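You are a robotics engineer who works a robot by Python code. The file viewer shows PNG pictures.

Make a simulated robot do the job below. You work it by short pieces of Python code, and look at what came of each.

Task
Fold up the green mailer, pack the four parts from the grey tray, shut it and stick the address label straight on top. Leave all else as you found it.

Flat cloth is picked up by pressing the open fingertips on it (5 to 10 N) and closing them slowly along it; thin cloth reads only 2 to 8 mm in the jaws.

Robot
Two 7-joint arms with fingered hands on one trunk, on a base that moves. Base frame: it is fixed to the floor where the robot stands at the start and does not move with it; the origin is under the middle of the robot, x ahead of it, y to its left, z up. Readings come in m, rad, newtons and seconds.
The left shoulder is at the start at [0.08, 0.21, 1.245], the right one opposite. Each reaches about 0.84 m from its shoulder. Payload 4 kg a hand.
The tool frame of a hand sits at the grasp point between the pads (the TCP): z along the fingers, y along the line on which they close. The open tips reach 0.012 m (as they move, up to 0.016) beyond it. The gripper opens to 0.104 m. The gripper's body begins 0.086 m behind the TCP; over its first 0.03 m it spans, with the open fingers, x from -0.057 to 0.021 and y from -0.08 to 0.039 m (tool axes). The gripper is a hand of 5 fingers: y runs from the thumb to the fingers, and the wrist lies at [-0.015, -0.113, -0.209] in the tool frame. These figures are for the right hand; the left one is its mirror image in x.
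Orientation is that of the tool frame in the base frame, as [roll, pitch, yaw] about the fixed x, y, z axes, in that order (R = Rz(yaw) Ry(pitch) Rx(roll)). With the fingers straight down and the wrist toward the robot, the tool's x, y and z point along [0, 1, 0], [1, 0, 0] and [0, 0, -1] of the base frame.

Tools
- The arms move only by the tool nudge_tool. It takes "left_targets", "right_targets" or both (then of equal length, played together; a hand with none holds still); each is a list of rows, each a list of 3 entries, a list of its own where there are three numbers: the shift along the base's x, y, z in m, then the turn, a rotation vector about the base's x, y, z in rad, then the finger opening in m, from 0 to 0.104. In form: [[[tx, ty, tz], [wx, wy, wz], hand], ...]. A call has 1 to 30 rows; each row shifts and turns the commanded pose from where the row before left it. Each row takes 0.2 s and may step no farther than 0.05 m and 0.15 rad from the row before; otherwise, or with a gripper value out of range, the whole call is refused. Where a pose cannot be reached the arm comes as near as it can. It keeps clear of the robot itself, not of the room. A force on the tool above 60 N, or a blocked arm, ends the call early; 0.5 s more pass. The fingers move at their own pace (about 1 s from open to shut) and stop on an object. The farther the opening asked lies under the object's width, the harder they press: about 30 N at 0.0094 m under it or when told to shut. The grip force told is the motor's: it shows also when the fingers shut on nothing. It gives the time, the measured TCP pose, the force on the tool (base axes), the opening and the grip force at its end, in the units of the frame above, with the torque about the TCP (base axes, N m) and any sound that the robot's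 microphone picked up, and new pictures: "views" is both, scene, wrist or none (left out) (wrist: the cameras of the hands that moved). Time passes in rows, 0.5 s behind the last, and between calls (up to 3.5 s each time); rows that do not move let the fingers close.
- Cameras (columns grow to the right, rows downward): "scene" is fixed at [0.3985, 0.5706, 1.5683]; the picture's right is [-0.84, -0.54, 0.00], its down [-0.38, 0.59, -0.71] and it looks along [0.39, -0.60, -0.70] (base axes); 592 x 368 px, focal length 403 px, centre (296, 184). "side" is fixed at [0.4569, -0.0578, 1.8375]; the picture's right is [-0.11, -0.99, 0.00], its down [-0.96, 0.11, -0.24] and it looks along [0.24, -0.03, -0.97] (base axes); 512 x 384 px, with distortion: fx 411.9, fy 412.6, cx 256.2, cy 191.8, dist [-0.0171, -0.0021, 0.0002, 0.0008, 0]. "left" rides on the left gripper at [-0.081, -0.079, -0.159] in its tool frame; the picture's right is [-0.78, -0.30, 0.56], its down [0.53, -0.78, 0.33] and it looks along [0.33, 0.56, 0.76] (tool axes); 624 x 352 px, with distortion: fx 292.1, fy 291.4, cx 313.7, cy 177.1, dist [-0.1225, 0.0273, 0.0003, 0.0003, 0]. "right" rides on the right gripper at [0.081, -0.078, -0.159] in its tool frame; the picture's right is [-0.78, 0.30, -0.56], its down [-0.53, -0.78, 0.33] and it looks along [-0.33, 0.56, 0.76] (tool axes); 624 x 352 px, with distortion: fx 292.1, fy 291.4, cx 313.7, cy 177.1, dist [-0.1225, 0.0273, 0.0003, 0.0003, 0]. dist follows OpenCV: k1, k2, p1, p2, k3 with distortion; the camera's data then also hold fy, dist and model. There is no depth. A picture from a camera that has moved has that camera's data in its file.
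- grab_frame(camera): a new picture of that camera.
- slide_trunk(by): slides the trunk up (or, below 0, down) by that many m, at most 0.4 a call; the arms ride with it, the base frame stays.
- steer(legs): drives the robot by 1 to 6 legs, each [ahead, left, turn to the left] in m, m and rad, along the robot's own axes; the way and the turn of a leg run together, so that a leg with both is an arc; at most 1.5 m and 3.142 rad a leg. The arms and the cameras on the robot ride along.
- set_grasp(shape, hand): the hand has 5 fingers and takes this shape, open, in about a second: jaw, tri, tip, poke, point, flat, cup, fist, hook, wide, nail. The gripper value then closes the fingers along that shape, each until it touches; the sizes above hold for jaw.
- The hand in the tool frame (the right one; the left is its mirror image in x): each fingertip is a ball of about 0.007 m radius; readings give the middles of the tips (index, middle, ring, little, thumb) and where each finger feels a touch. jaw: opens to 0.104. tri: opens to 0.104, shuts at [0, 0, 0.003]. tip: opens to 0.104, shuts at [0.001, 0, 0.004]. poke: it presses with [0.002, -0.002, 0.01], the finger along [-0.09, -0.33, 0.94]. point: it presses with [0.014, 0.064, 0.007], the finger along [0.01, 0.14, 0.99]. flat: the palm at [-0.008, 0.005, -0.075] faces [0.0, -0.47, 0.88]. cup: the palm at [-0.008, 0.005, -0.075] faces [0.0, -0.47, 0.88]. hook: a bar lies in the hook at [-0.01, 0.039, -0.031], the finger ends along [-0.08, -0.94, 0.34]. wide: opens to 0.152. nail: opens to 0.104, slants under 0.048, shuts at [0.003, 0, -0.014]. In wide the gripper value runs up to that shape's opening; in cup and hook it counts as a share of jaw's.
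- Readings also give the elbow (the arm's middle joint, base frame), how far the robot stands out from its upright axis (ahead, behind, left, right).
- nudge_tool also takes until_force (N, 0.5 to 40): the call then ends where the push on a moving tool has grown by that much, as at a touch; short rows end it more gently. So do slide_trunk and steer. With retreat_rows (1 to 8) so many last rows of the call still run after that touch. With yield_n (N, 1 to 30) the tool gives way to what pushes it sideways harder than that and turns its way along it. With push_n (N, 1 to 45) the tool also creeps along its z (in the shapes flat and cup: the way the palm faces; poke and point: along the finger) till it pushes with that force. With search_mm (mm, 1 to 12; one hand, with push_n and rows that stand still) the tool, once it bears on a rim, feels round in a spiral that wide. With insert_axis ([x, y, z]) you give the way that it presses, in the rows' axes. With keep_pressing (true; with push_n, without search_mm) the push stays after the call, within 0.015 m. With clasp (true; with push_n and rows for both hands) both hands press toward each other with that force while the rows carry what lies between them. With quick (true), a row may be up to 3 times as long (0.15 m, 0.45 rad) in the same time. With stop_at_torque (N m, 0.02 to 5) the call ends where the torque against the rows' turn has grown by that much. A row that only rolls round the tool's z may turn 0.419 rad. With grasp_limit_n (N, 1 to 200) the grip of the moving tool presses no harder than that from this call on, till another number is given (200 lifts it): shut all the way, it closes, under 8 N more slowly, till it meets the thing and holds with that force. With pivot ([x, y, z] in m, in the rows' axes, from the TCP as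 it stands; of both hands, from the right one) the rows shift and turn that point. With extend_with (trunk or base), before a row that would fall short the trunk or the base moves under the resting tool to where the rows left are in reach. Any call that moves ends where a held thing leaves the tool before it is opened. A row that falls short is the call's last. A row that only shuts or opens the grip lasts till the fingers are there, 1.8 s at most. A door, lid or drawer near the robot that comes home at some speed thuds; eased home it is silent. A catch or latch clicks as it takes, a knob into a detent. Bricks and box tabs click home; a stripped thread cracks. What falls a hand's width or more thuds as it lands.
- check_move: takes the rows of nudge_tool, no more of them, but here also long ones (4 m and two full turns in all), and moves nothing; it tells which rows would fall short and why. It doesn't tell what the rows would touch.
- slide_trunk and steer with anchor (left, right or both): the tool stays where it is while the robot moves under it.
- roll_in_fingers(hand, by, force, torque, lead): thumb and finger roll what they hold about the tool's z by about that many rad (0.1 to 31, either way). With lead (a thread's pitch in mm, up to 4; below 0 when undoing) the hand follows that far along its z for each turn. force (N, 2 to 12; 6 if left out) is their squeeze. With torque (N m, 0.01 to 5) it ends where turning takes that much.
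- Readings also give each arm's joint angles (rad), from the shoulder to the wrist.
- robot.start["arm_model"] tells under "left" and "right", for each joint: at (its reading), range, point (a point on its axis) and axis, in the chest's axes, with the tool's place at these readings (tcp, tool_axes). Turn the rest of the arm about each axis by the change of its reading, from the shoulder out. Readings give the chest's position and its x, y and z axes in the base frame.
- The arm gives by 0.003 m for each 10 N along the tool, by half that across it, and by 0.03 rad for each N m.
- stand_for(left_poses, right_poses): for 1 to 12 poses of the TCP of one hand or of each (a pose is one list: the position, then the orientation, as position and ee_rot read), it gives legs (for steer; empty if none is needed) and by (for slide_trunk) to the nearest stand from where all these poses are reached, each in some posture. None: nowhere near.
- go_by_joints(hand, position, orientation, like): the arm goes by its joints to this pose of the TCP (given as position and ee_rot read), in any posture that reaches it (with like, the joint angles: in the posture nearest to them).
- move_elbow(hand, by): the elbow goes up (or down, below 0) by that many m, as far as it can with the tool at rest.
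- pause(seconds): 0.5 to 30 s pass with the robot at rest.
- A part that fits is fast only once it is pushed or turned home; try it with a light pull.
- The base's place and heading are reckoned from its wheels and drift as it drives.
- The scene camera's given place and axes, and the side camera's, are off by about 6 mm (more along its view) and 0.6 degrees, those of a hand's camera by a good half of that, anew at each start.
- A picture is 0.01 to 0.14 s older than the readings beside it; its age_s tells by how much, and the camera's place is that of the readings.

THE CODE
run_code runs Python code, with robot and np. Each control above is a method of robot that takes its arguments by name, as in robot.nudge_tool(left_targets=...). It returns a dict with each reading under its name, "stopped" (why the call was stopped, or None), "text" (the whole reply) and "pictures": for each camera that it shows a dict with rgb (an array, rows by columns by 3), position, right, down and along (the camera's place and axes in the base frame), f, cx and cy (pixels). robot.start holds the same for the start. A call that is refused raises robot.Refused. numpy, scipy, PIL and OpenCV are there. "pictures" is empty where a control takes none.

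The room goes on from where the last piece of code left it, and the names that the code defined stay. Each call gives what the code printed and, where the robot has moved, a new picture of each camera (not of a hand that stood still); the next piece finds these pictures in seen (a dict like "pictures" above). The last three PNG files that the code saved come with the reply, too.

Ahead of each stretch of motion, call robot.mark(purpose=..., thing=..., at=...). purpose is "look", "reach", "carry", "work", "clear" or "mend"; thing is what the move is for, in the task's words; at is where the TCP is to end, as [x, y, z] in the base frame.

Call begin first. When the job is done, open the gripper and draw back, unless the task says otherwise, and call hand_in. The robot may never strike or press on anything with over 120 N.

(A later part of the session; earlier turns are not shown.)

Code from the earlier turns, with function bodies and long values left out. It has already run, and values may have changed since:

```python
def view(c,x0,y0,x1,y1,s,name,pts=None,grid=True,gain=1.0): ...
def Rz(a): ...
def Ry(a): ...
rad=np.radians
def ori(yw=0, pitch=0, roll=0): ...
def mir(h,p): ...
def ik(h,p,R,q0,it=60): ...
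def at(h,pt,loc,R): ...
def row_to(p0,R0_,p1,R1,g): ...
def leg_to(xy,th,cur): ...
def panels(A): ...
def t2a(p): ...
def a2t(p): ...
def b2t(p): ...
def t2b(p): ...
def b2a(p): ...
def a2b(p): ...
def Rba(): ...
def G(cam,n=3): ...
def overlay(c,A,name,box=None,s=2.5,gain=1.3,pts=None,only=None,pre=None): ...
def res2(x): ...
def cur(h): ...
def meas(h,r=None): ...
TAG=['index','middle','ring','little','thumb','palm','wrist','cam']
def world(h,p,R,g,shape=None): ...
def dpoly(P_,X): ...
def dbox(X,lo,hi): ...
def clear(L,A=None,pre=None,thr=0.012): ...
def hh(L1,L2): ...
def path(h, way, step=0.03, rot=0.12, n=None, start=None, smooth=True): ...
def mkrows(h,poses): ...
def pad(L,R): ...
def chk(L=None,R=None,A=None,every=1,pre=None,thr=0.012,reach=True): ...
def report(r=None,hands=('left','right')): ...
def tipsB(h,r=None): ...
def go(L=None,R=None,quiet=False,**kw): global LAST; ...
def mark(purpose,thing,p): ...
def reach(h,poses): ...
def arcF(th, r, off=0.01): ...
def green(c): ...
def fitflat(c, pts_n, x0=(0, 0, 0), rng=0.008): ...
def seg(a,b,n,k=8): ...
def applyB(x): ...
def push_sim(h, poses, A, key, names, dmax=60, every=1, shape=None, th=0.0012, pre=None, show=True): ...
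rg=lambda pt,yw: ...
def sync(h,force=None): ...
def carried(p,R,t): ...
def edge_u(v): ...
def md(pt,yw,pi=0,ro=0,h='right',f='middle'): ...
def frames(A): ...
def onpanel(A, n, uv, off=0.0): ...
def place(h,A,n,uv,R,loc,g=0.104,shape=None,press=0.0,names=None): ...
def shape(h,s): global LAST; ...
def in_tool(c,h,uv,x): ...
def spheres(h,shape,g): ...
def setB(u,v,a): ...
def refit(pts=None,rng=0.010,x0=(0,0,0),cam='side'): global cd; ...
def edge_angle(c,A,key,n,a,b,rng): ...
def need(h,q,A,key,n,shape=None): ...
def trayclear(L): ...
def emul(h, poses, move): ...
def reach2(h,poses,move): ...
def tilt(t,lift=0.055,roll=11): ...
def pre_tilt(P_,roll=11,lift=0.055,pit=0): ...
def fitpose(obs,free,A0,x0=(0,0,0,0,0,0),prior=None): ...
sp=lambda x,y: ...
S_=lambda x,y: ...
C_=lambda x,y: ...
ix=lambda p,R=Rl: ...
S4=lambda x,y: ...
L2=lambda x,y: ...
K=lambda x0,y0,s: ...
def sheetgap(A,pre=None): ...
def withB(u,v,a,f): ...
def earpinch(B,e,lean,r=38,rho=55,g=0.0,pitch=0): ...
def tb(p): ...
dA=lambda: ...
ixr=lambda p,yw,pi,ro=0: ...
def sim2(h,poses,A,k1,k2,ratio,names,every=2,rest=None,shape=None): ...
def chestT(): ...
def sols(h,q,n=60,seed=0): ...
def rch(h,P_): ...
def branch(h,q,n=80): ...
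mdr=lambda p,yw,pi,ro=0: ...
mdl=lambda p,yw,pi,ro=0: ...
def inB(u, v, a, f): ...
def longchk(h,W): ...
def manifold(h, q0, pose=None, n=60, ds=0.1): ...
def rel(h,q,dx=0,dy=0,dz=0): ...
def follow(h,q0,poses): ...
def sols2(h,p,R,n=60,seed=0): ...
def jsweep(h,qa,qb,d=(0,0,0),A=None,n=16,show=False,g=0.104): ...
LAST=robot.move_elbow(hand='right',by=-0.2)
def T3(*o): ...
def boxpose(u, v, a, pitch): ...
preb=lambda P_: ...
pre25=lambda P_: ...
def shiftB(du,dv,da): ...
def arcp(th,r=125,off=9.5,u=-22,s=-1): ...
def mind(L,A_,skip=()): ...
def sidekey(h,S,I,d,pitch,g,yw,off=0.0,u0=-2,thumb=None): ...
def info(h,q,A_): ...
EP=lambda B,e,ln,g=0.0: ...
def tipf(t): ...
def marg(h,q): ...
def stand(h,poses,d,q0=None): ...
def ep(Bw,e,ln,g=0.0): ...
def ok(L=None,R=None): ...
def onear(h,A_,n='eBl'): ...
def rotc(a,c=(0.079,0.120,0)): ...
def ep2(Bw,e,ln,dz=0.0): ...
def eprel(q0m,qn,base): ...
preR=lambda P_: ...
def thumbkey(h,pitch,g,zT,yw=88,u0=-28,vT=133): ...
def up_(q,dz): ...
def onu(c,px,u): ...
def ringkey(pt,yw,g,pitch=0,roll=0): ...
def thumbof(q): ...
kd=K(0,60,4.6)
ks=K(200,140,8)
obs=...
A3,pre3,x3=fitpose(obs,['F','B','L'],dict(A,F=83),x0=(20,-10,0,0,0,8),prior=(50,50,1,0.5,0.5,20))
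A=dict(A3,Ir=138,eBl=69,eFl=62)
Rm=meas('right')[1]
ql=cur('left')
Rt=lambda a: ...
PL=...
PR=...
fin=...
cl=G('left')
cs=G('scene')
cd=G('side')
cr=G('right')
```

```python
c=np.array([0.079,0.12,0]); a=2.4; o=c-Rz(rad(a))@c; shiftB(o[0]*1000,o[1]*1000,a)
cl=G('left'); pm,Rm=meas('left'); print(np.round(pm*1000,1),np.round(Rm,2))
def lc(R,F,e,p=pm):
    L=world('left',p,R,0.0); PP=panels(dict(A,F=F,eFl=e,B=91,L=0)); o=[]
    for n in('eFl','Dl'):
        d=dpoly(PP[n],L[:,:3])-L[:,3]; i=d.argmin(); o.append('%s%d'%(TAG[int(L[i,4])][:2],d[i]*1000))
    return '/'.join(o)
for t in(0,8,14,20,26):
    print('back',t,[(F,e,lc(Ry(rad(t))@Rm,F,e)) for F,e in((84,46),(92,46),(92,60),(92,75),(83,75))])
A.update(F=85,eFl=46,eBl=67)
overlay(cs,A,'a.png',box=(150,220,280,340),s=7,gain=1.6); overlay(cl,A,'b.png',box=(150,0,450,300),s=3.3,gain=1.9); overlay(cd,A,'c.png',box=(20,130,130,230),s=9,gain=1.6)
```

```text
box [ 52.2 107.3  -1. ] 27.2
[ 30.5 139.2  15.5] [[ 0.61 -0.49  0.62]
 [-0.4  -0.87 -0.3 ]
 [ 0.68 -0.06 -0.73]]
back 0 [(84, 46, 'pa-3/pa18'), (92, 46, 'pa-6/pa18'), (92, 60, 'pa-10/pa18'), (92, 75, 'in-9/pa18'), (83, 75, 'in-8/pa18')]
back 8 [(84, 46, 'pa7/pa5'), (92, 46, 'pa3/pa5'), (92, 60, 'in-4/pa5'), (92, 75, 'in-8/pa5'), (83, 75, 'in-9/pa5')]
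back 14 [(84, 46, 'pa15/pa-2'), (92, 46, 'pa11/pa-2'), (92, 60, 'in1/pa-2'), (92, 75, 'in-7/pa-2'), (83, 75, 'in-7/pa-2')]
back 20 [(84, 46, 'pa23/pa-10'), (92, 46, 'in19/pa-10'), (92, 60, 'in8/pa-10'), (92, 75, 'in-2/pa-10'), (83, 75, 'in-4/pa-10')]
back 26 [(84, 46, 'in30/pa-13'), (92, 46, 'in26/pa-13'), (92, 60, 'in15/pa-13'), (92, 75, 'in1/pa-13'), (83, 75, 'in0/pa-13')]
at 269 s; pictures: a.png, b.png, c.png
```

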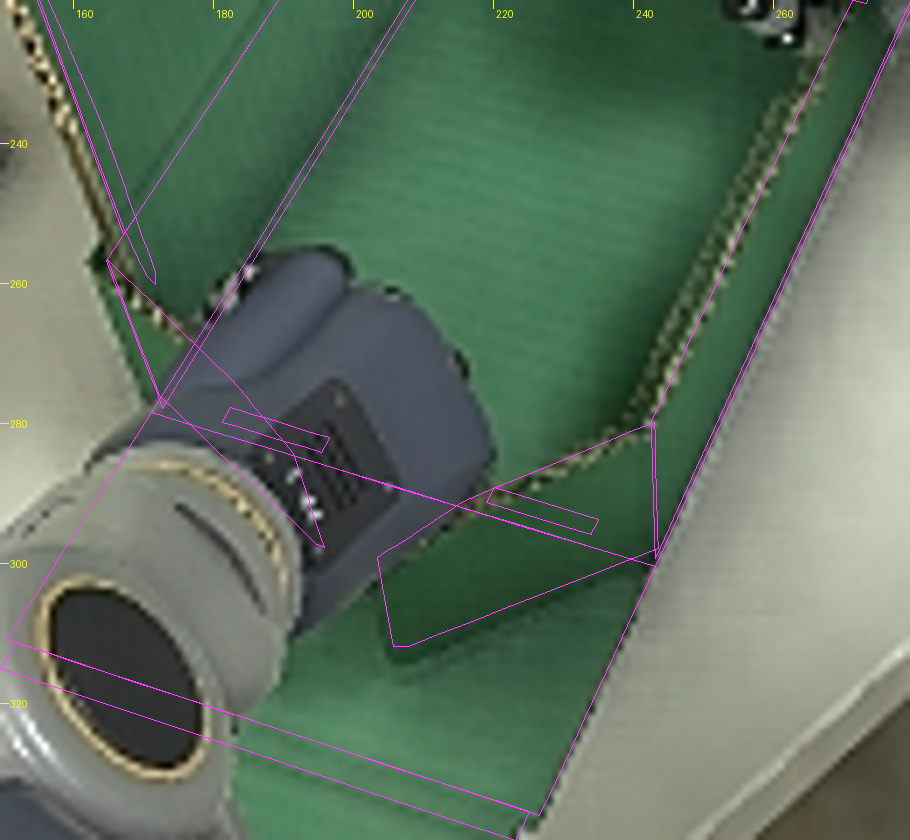

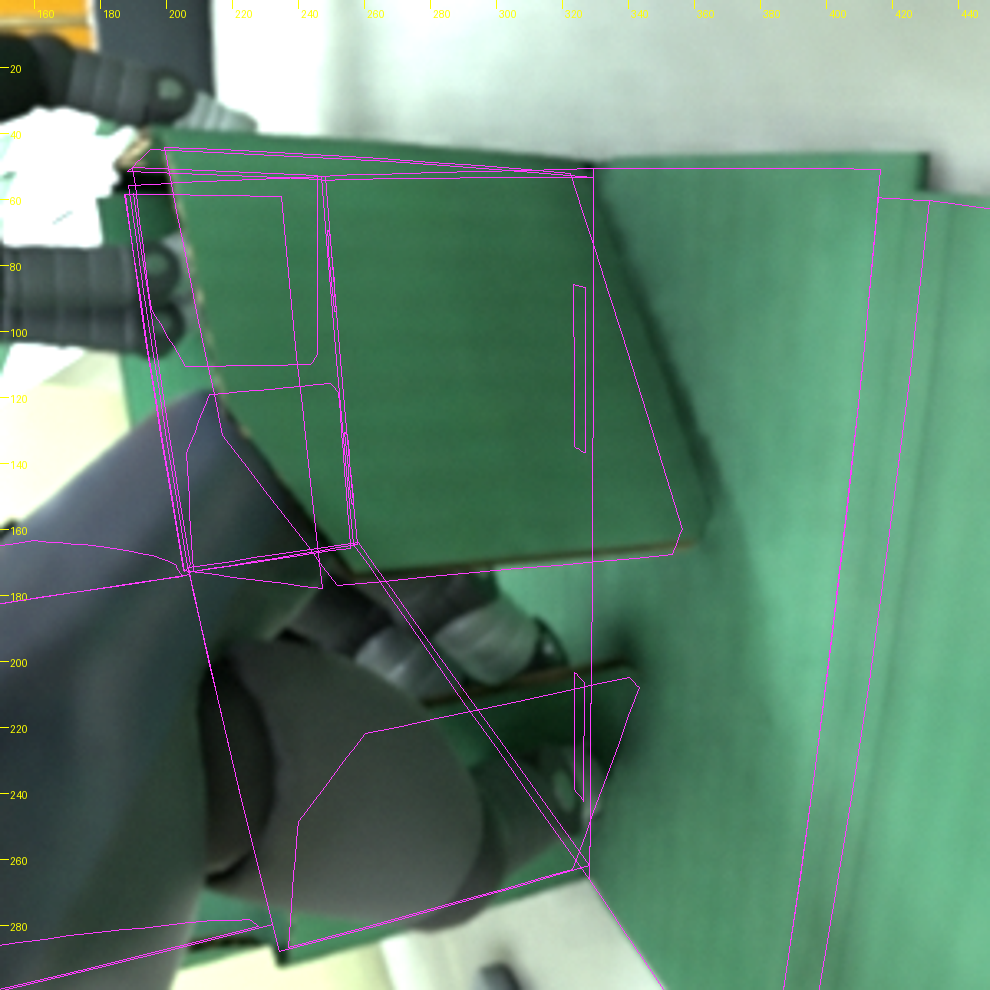

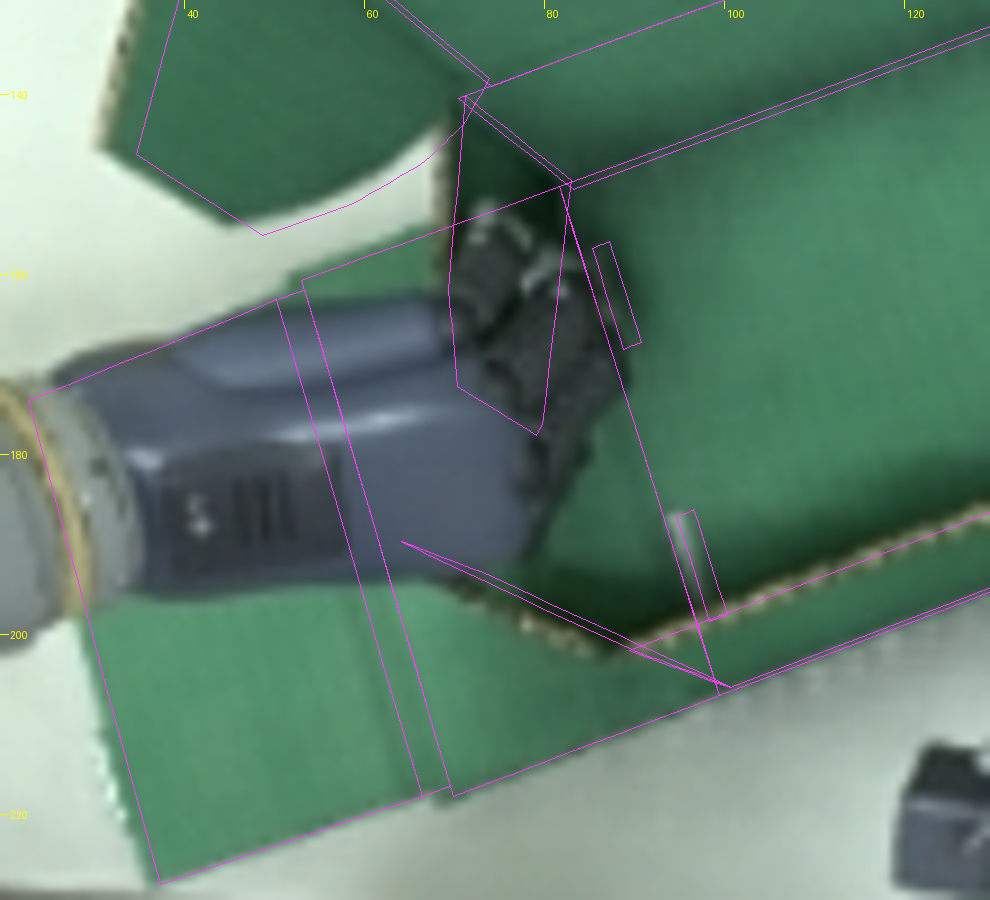

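```python
print(np.round(tipsB('right')*1000).tolist()); Rm=meas('right')[1]; print('yaw',np.degrees(np.arctan2(Rm[1,1],Rm[0,1])),np.round(cur('right')[0]*1000,1))
OPEN=[ringkey((-49,-71,46),22,.036,-3,-10),ringkey((-42,-71,46),22,.050,-5,-11),ringkey((-30,-71,46),22,.064,-7,-13),ringkey((-17,-71,46),22,.078,-9,-15),ringkey((-3,-71,46),23,.092,-11,-17),ringkey((10,-71,46),24,.104,-13,-19),ringkey((14,-71,46),24,.104,-13,-20)]
for q in OPEN: print(np.round(q[0]*1000),thumbof(q),clear(world('right',*q),dict(A,F=84,Ir=134),thr=0.012))
SW=[ringkey((21,-71,46),24,.104,-13,-20),ringkey((27,-71,46),24,.104,-13,-20),ringkey((28,-79,40),21,.104,-15,-21),ringkey((29,-87,35),18,.104,-17,-22),ringkey((30,-94,32),15,.104,-18,-23),ringkey((30,-100,31),12,.104,-18,-24)]
for q,I in zip(SW,(134,134,143,153,162,170)): print(np.round(q[0]*1000),thumbof(q),clear(world('right',*q),dict(A,F=92,Ir=I),thr=0.012),hh(world('right',*q),world('left',*cur('left'),0)))
ql=cur('left'); PL=[(ql[0]+[0,0,dz],Ry(rad(t))@ql[1],0.0) for t,dz in((3,0),(7,0),(11,0),(15,0),(18,0),(17,-0.001),(16,-0.002))]
print(rch('left',PL),rch('right',OPEN+SW))
```

```text
[[-69.0, -42.0, 38.0], [-62.0, -56.0, 41.0], [-53.0, -70.0, 45.0], [-48.0, -81.0, 59.0], [-84.0, -51.0, 41.0]]
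yaw 22.62277964188028 [-76.9 -49.6  41.3]
[-83. -56.  43.] [-107.  -66.   41.] {'Ir': 'ring 3'}
[-83. -59.  44.] [-113.  -72.   44.] {'Ir': 'ring 3'}
[-77. -62.  45.] [-114.  -77.   47.] {'Ir': 'ring 3'}
[-71. -65.  46.] [-114.  -83.   51.] {'Ir': 'ring 3'}
[-63. -69.  49.] [-112.  -90.   56.] {'F': 'thumb 10', 'Ir': 'ring 3'}
[-56. -72.  51.] [-109.  -97.   62.] {'F': 'thumb 8', 'Ir': 'ring 3'}
[-52. -72.  50.] [-105.  -97.   61.] {'F': 'thumb 4', 'Ir': 'ring 3'}
[-45. -72.  50.] [-98. -97.  61.] {'F': 'thumb 7', 'Ir': 'ring 3'} index-little 120
[-39. -72.  50.] [-92. -97.  61.] {'F': 'thumb 2', 'Ir': 'ring 3'} index-little 119
[-37. -77.  46.] [-92. -99.  59.] {'F': 'thumb -1', 'Ir': 'ring 1'} index-little 122
[-36. -82.  43.] [ -91. -101.   58.] {'F': 'thumb -4', 'Ir': 'ring 1'} palm-little 125
[-35. -86.  41.] [ -90. -102.   56.] {'table': 'index 12', 'base': 'index 10', 'F': 'thumb -6', 'eBr': 'little 11', 'Pr': 'little 11', 'Ir': 'ring 1'} palm-little 127
[-34. -88.  39.] [ -91. -102.   55.] {'table': 'index 10', 'base': 'index 8', 'F': 'thumb -7', 'eBr': 'little 5', 'Sr': 'little 8', 'Pr': 'little 6', 'Ir': 'little -1'} cam-palm 120
every row is in reach every row is in reach
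at 269 s; pictures: scene, side
```

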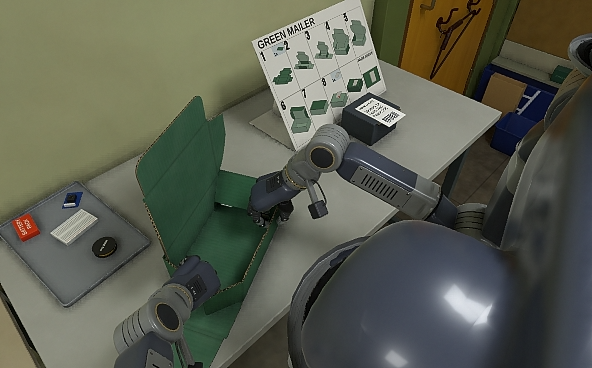

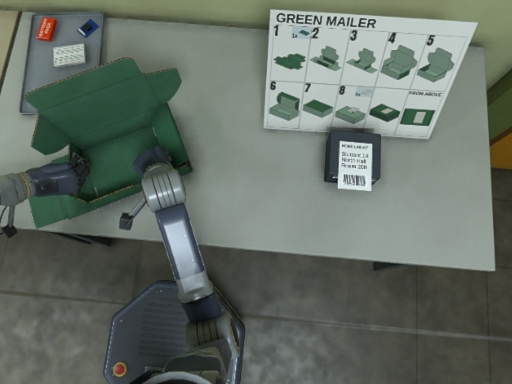

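```python
mark('mend','green mailer: free the left front ear, spread the right hand',OPEN[-1][0])
OP=OPEN[:6]+[ringkey((11,-71,46),24,.104,-13,-20)]
go(L=PL,R=OP)
print(np.round(tipsB('right')*1000).tolist(),np.round(tipsB('left')*1000).tolist(),LAST['left_torque'])
cs=G('scene'); cd=G('side'); cl=G('left'); cr=G('right')
A.update(F=83,eFl=62,Ir=132)
overlay(cs,A,'a.png',box=(120,120,340,368),s=4,gain=1.5); overlay(cl,A,'b.png',s=2,gain=1.7);overlay(cr,A,'c.png',s=2,gain=1.6)
```

```text
t 271.2 stopped None {'left_touch': [[-0.0051, 0.0026, 0.0033], [0.0115, 0.0009, 0.0031], [0.0266, -0.0026, -0.001], [0.0418, -0.0028, -0.0128], [0.0016, -0.0015, 0.0026]], 'right_touch': [None, None, [-0.0313, 0.0657, 0.0062], None, None]}
  left p [ 30.8 138.6  15. ] err [ 0.6 -1.   9.6] 1.2deg F [-0.6 -0.8 23.3] gap 0.0 grip 29.9 elbow z 0.27
  right p [-56.3 -71.   52.4] err [-1.7  1.5  1.9] 0.3deg F [0.4 1.4 0.8] gap 0.0943 grip 0.0 elbow z 0.16
[[-8.0, -44.0, 35.0], [3.0, -57.0, 39.0], [10.0, -68.0, 49.0], [15.0, -75.0, 72.0], [-108.0, -96.0, 65.0]] [[26.0, 133.0, 10.0], [39.0, 130.0, 17.0], [51.0, 125.0, 29.0], [57.0, 124.0, 46.0], [36.0, 141.0, 14.0]] [0.07, -0.18, -0.09]
at 278 s; pictures: scene, right, left, side, a.png, b.png, c.png
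```

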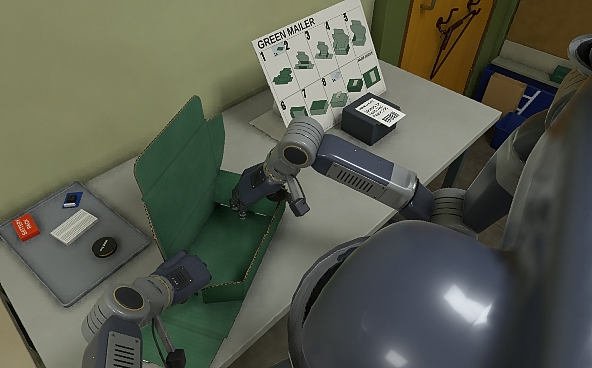

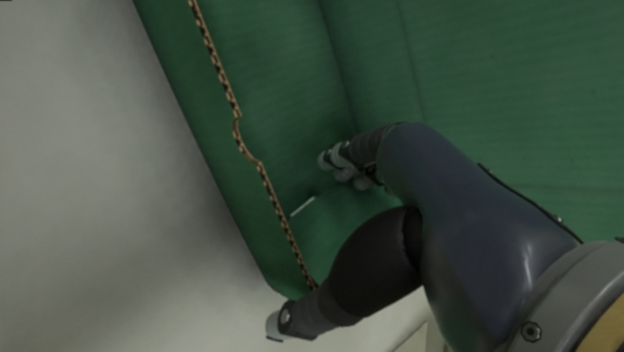

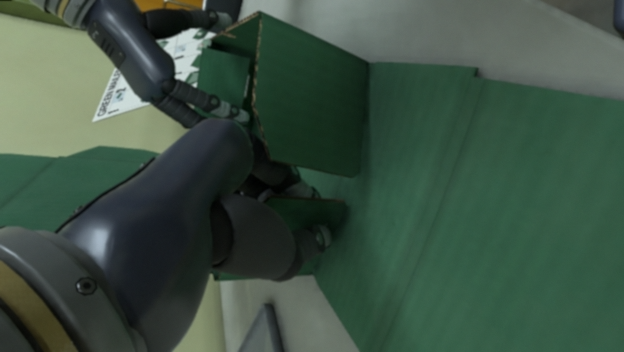

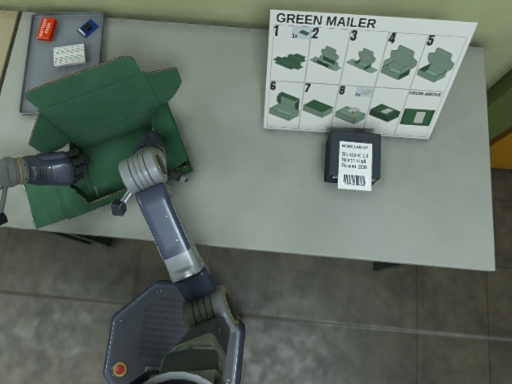

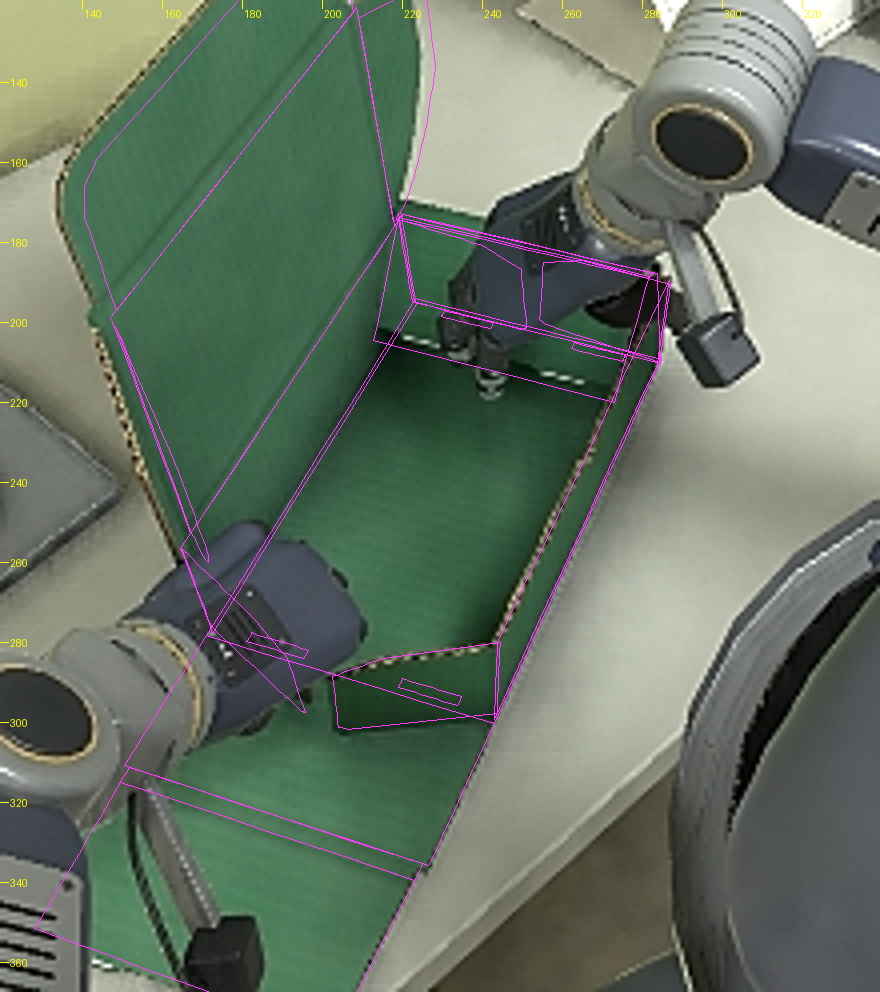

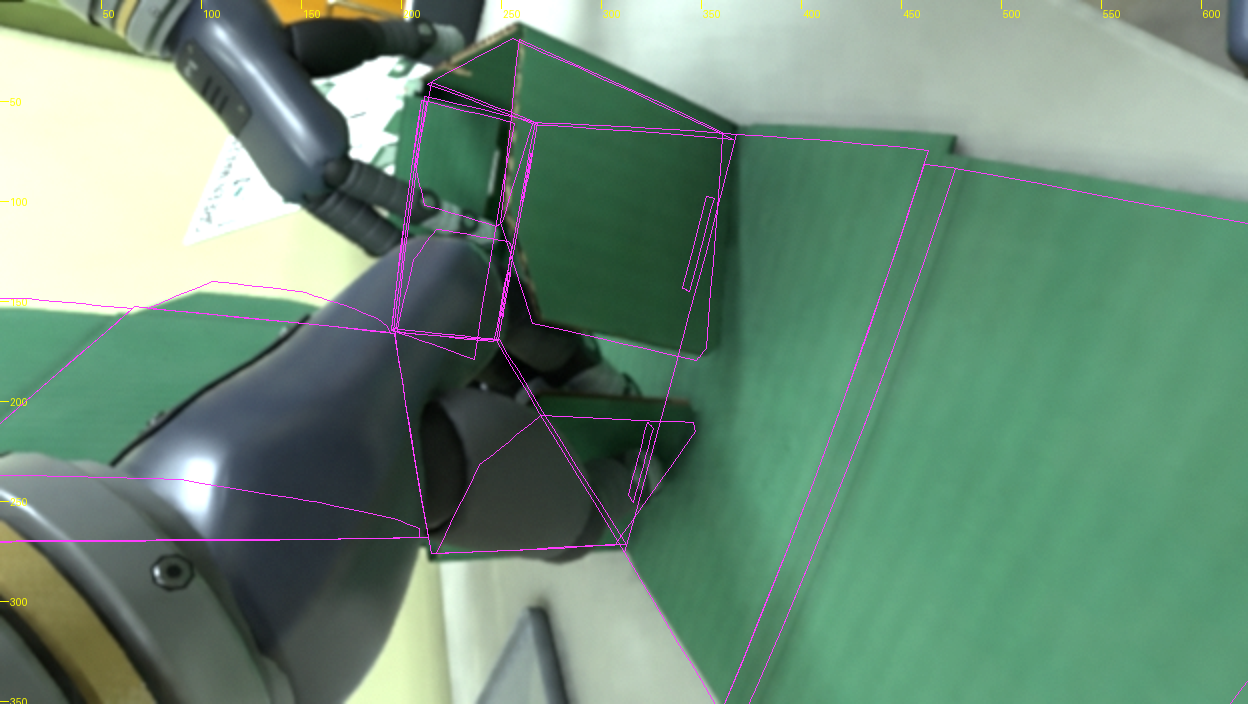

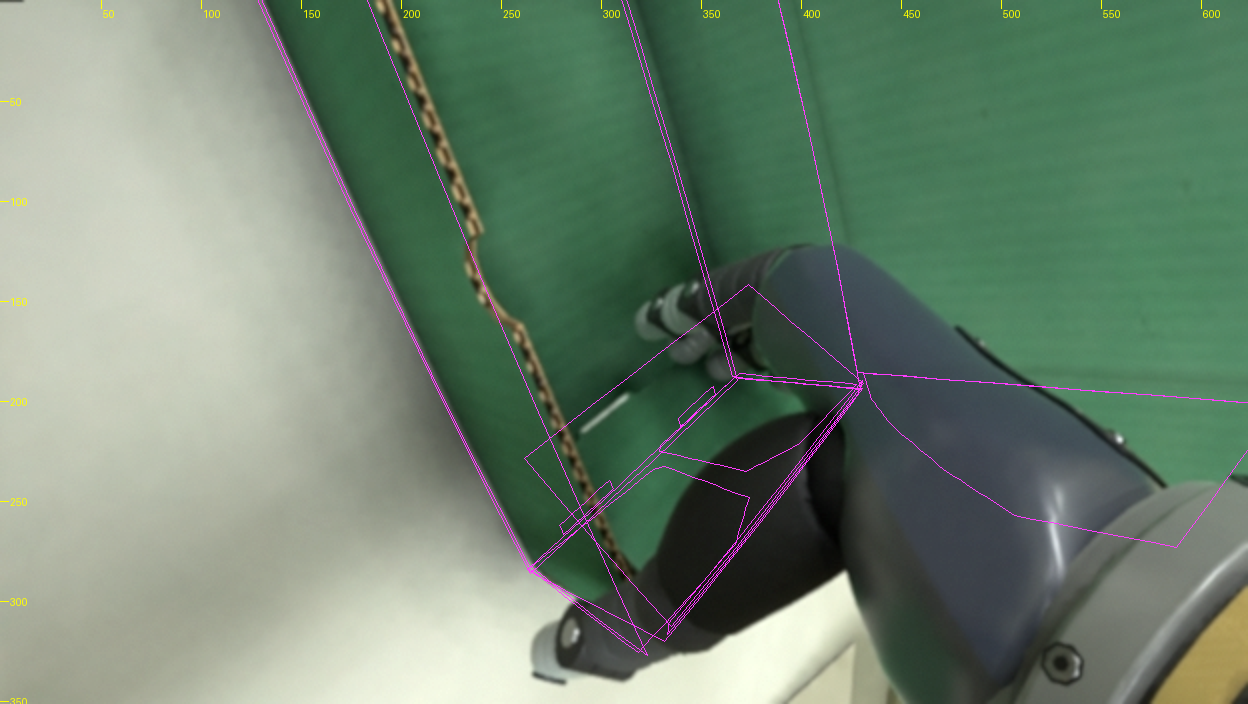

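```python
def fitthumb(v,z,yw,pi,ro,c=-0.0005):
    PP=panels(dict(A,F=92))['F']
    for u in np.arange(0,50,0.5):
        q=ringkey((u,v,z),yw,.104,pi,ro); L=world('right',*q); T=L[L[:,4]==4]
        if (dpoly(PP,T[:,:3])-T[:,3]).min()<c: return q
SW=[fitthumb(-71,46,24,-11,-20,0.010),fitthumb(-71,46,24,-10,-20,0.004),fitthumb(-71,46,24,-10,-20),fitthumb(-75,43,23,-11,-20),fitthumb(-81,39,21,-12,-21),fitthumb(-87,35,19,-13,-22),fitthumb(-93,33,17,-14,-23),fitthumb(-97,32,15,-14,-23),fitthumb(-100,31,14,-14,-24)]
for q in SW: print(np.round(q[0]*1000),thumbof(q),np.round((q[0]+q[1]@[-0.027,0.06,0])*1000))
ok(R=SW)
mark('work','green mailer: front wall upright, right inner wall down over its ear',SW[-1][0])
go(R=SW[:3]+[SW[2]]+SW[3:]+[SW[-1]],grasp_limit_n=2)
print(np.round(tipsB('right')*1000).tolist()); print([l for l in LAST['text'].split('\n') if 'sound' in l or 'click' in l or 'heard' in l])
cs=G('scene'); cd=G('side'); cl=G('left'); cr=G('right')
A.update(Ir=168,F=91)
overlay(cs,A,'a.png',box=(180,140,320,320),s=5.5,gain=1.6); overlay(cl,A,'b.png',box=(50,0,400,250),s=3.4,gain=1.8);overlay(cr,A,'c.png',s=2,gain=1.6)
```

```text
[-49. -72.  48.] [-103.  -98.   57.] [ 16. -71.  46.]
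[-43. -73.  47.] [-97. -98.  55.] [ 23. -71.  46.]
[-38. -73.  47.] [-92. -98.  55.] [ 28. -71.  46.]
[-39. -75.  45.] [ -93. -100.   54.] [ 27. -75.  43.]
[-41. -79.  42.] [ -96. -101.   52.] [ 25. -81.  39.]
[-43. -83.  39.] [ -99. -103.   49.] [ 22. -87.  35.]
[-45. -87.  37.] [-101. -105.   49.] [ 21. -93.  33.]
[-46. -89.  36.] [-102. -105.   48.] [ 20. -97.  32.]
[-47. -91.  35.] [-104. -106.   47.] [  18. -100.   31.]
t 283.0 stopped None {'left_touch': [[-0.0045, 0.0031, 0.0026], [0.0119, 0.0001, 0.0025], [0.0266, -0.0025, -0.0018], [0.042, -0.0026, -0.0129], [0.002, -0.0007, 0.0032]], 'right_touch': [None, None, [-0.0307, 0.0649, 0.0064], None, None]}
  left p [ 30.9 138.9  15.6] err [ 0.6 -0.7 10.2] 1.2deg F [-0.8 -2.6 24.3] gap 0.0 grip 30.1 elbow z 0.27
  right p [-47.2 -86.1  37.6] err [-0.2  4.7  2.7] 1.0deg F [1.9 5.  1.1] gap 0.0942 grip 0.0 elbow z 0.15
[[5.0, -68.0, 19.0], [12.0, -82.0, 24.0], [18.0, -93.0, 35.0], [22.0, -100.0, 58.0], [-102.0, -102.0, 51.0]]
[]
at 290 s; pictures: scene, right, side, a.png, b.png, c.png
```

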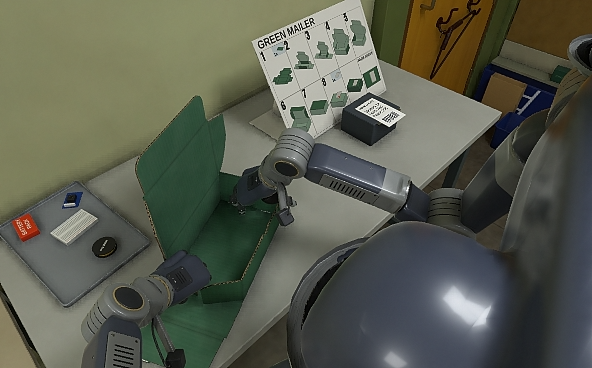

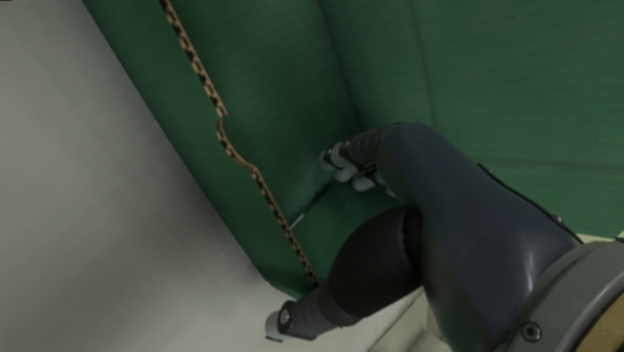

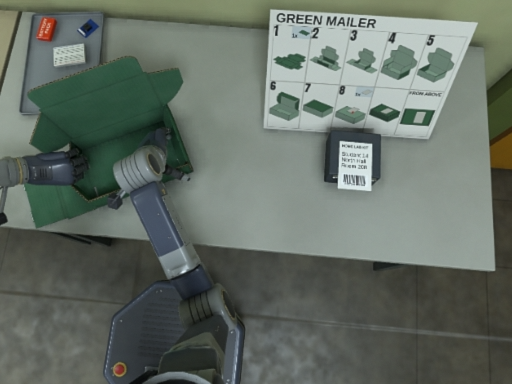

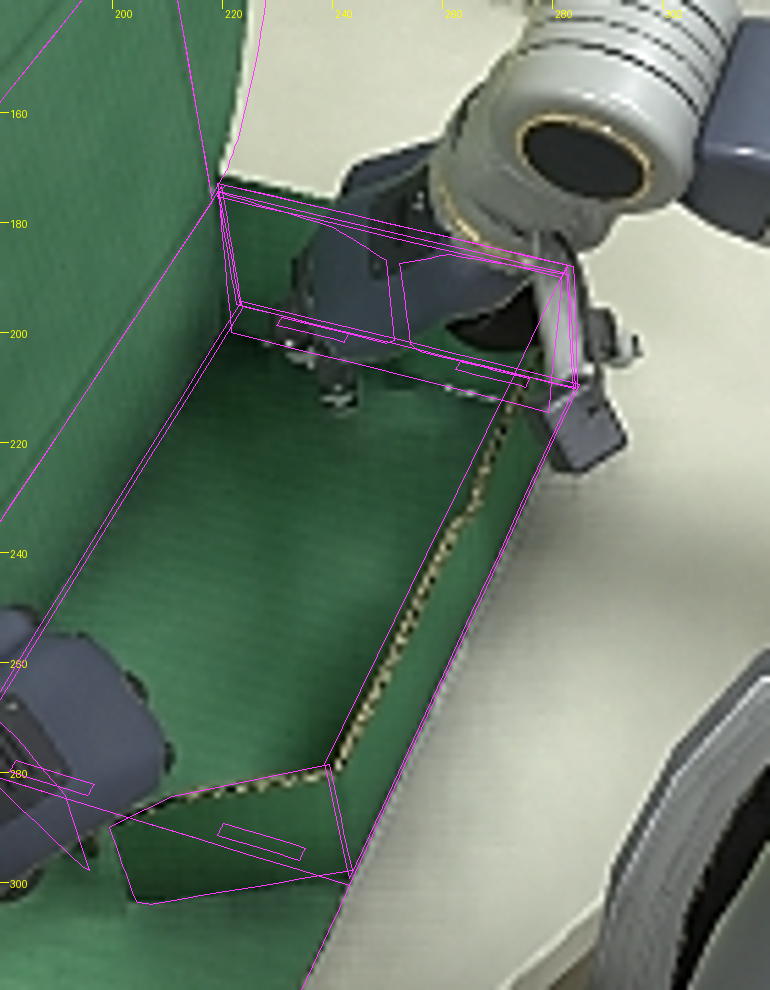

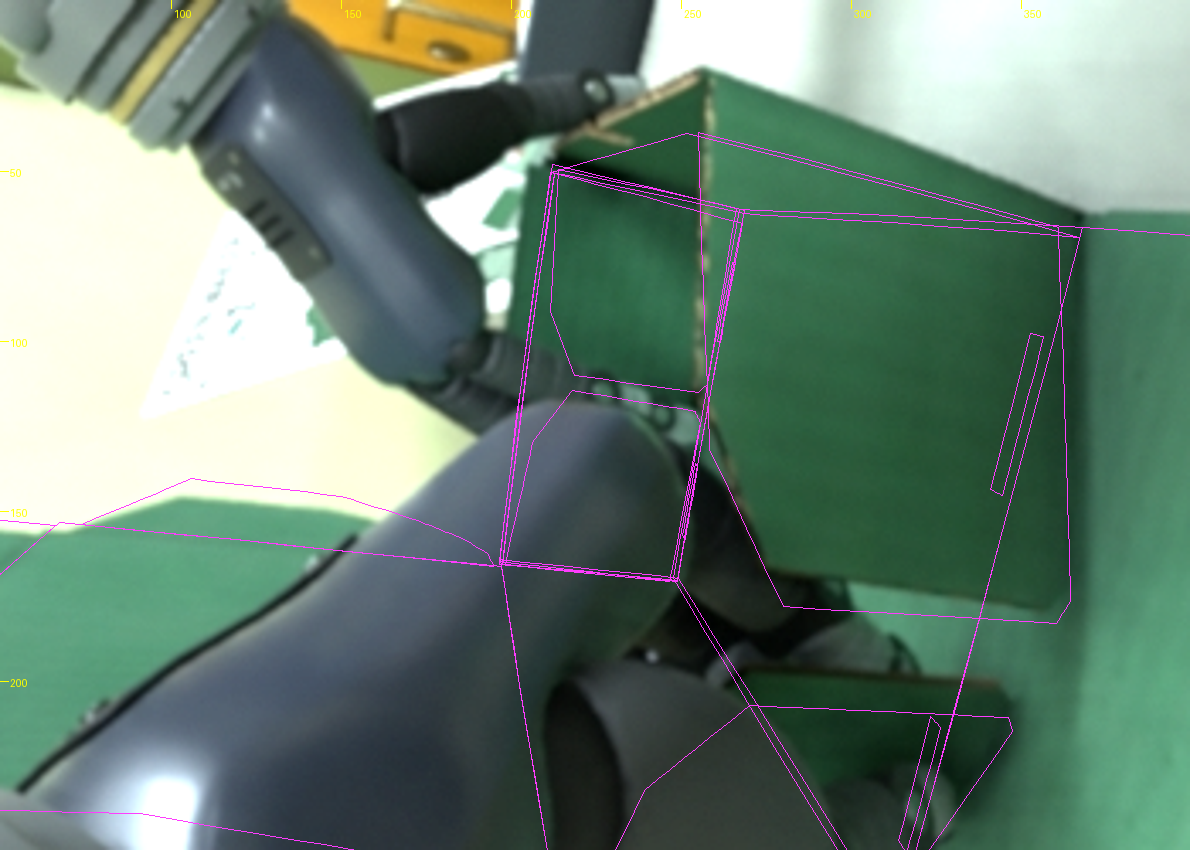

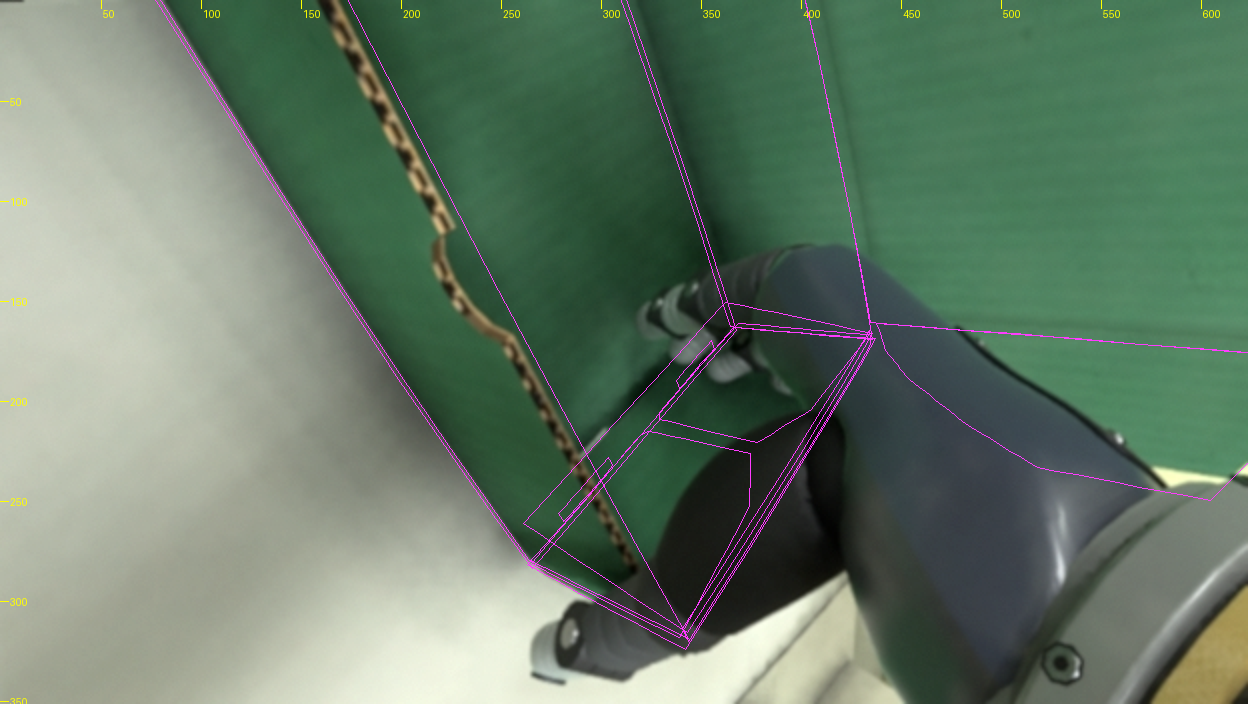

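```python
SW=[ringkey((22,-95,33),15,.104,-13,-23),ringkey((27,-94,34),15,.104,-12,-22),ringkey((29,-94,34),15,.104,-12,-22)]
SW+=[SW[-1],ringkey((29,-98,32),14,.104,-12,-23),ringkey((28,-102,31),13,.104,-12,-23),ringkey((28,-106,30),12,.104,-12,-24)]
for q in SW: print(thumbof(q),clear(world('right',*q),dict(A,F=91,Ir=170),thr=0.006))
ok(R=SW)
mark('work','green mailer: front wall upright, right inner wall out against the ears',SW[-1][0])
go(R=SW+[SW[-1]])
print(np.round(tipsB('right')*1000).tolist()); print([l for l in LAST['text'].split('\n') if 'sound' in l or 'click' in l or 'heard' in l])
cs=G('scene'); cd=G('side'); cl=G('left'); cr=G('right')
A.update(Ir=175,F=91)
overlay(cs,A,'a.png',box=(180,140,320,320),s=5.5,gain=1.6); view(cl,150,0,330,160,6,'b.png',gain=1.9);overlay(cr,A,'c.png',s=2,gain=1.9)
```

```text
[-100. -103.   47.] {'F': 'thumb -4', 'Ir': 'little 4'}
[ -95. -102.   46.] {'F': 'thumb -7', 'Ir': 'little 4'}
[ -93. -102.   46.] {'F': 'thumb -9', 'Ir': 'little 4'}
[ -93. -102.   46.] {'F': 'thumb -9', 'Ir': 'little 4'}
[ -93. -104.   44.] {'F': 'thumb -9', 'Ir': 'little 0'}
[ -94. -106.   43.] {'F': 'thumb -10', 'eBr': 'little 2', 'Sr': 'little 5', 'Pr': 'little 3', 'Ir': 'little -4'}
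[ -94. -108.   42.] {'F': 'thumb -11', 'eBr': 'little -2', 'Sr': 'little 1', 'Pr': 'little -0', 'Ir': 'little -6'}
t 294.2 stopped None {'left_touch': [[-0.0046, 0.0032, 0.0032], [0.0122, -0.0001, 0.0033], [0.0277, -0.0021, -0.0011], [0.0417, -0.003, -0.0129], [0.0022, -0.001, 0.0026]], 'right_touch': [None, None, [-0.0298, 0.0657, 0.0059], [-0.0456, 0.0566, -0.0156], [0.0016, -0.0411, -0.0347]]}
  left p [ 31.1 138.9  15.6] err [ 0.9 -0.6 10.2] 1.3deg F [ 0.3 -1.9 22.5] gap 0.0 grip 30.5 elbow z 0.27
  right p [-37.7 -90.3  35.4] err [-0.9  4.2  3.6] 1.1deg F [-2.4  6.4  2.5] gap 0.0968 grip 0.0 elbow z 0.16
[[16.0, -74.0, 19.0], [22.0, -89.0, 24.0], [29.0, -100.0, 33.0], [30.0, -107.0, 57.0], [-96.0, -105.0, 47.0]]
[]
at 294 s; pictures: scene, right, side, a.png, b.png, c.png
```

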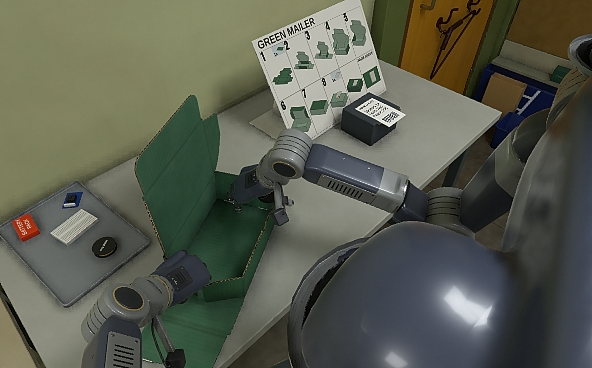

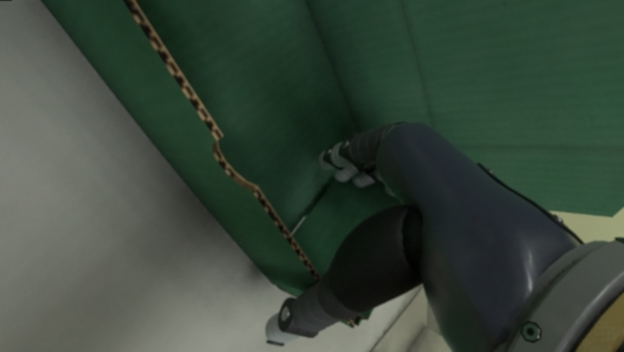

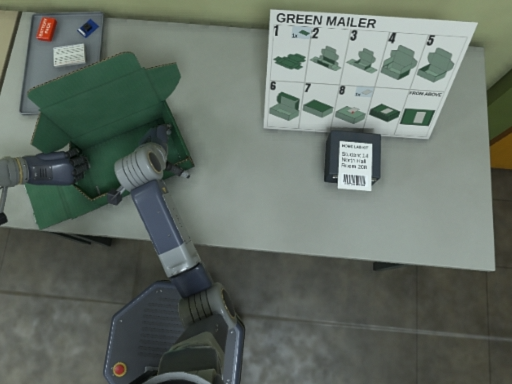

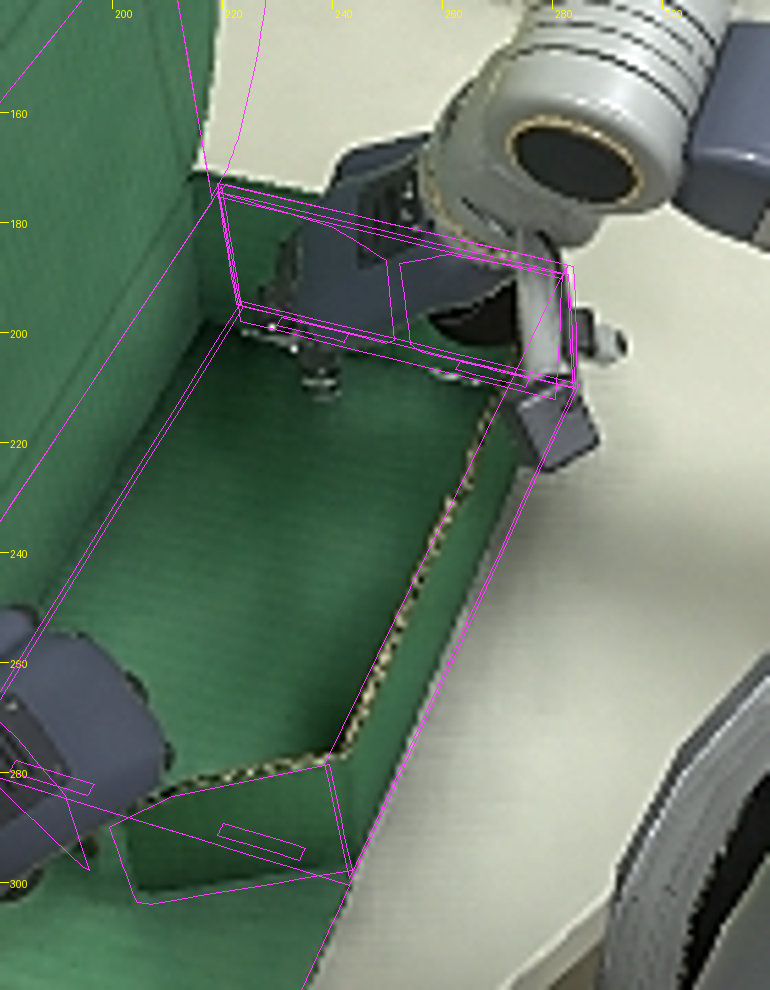

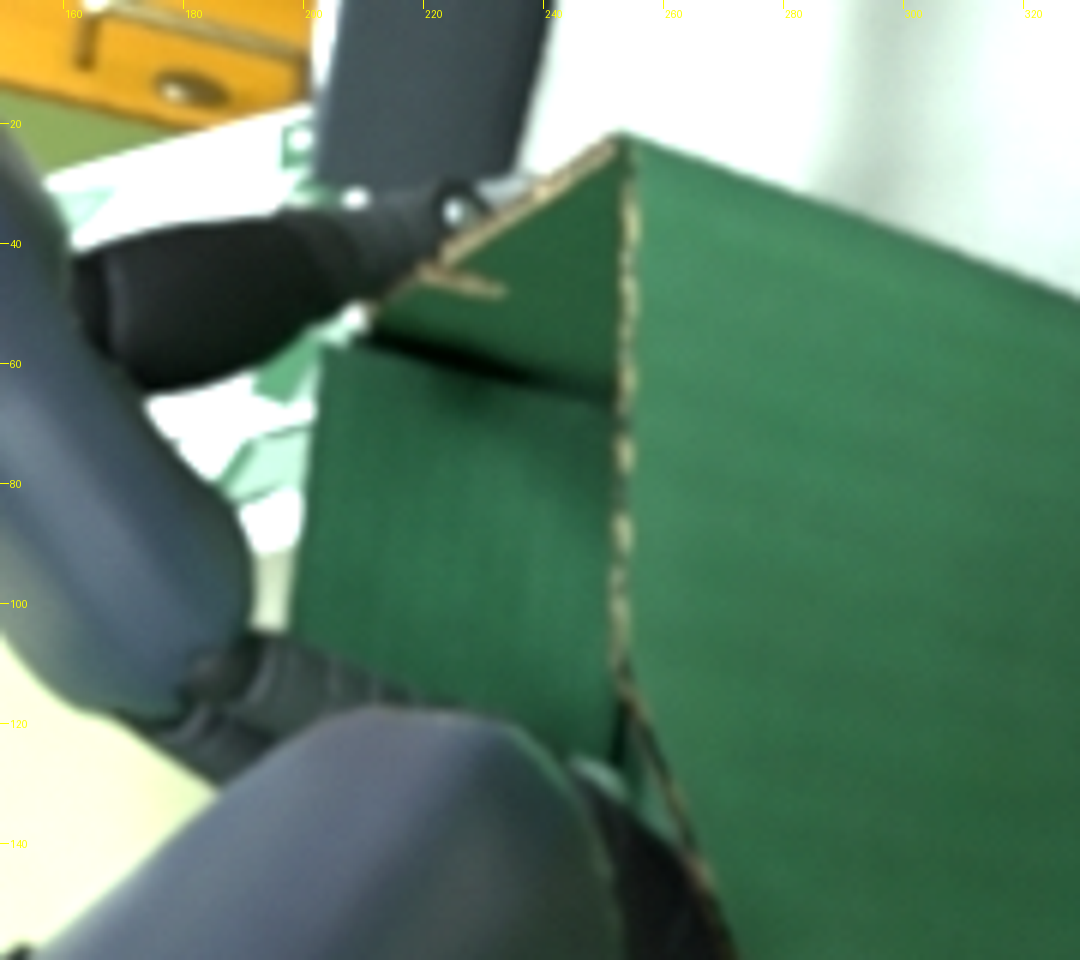

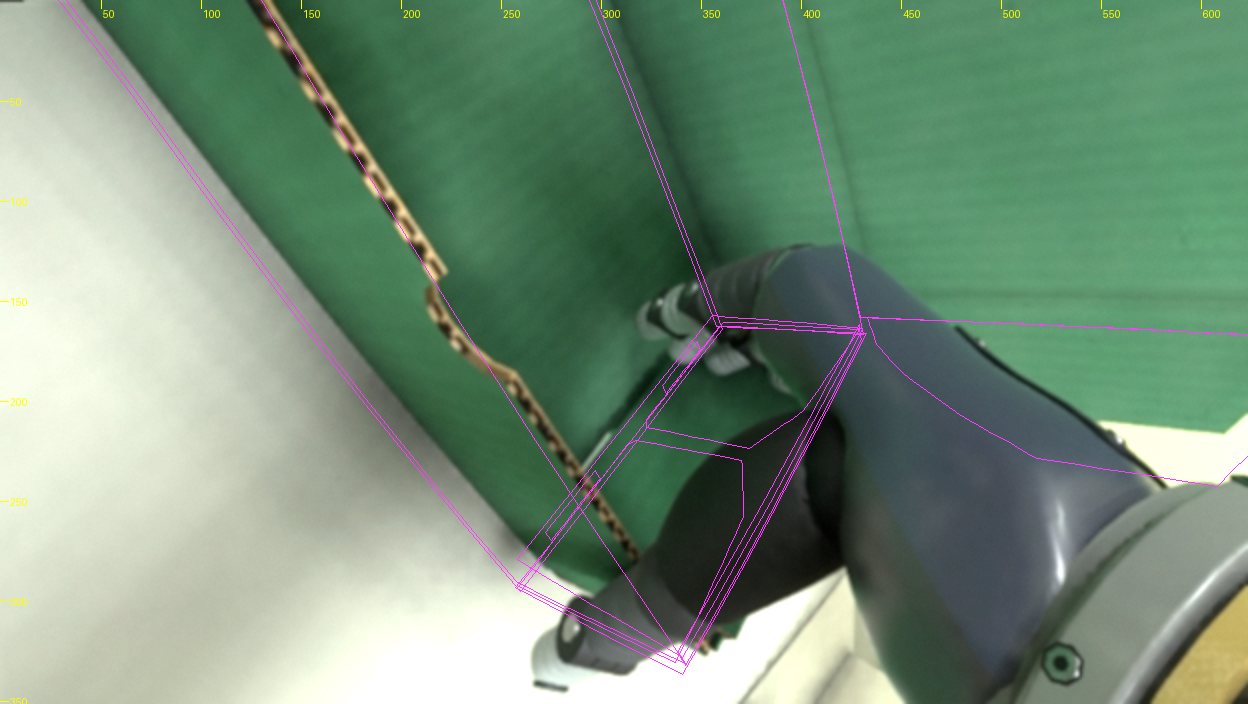

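```python
cr=G('right',8); cl=G('left',8); cs=G('scene',8); cd=G('side',8)
view(cs,205,160,295,230,12,'a.png',gain=2.2); view(cr,240,150,400,340,5.5,'b.png',gain=2.4); view(cd,100,80,220,200,8,'c.png',gain=1.8)
```

```text
at 294 s; pictures: a.png, b.png, c.png
```

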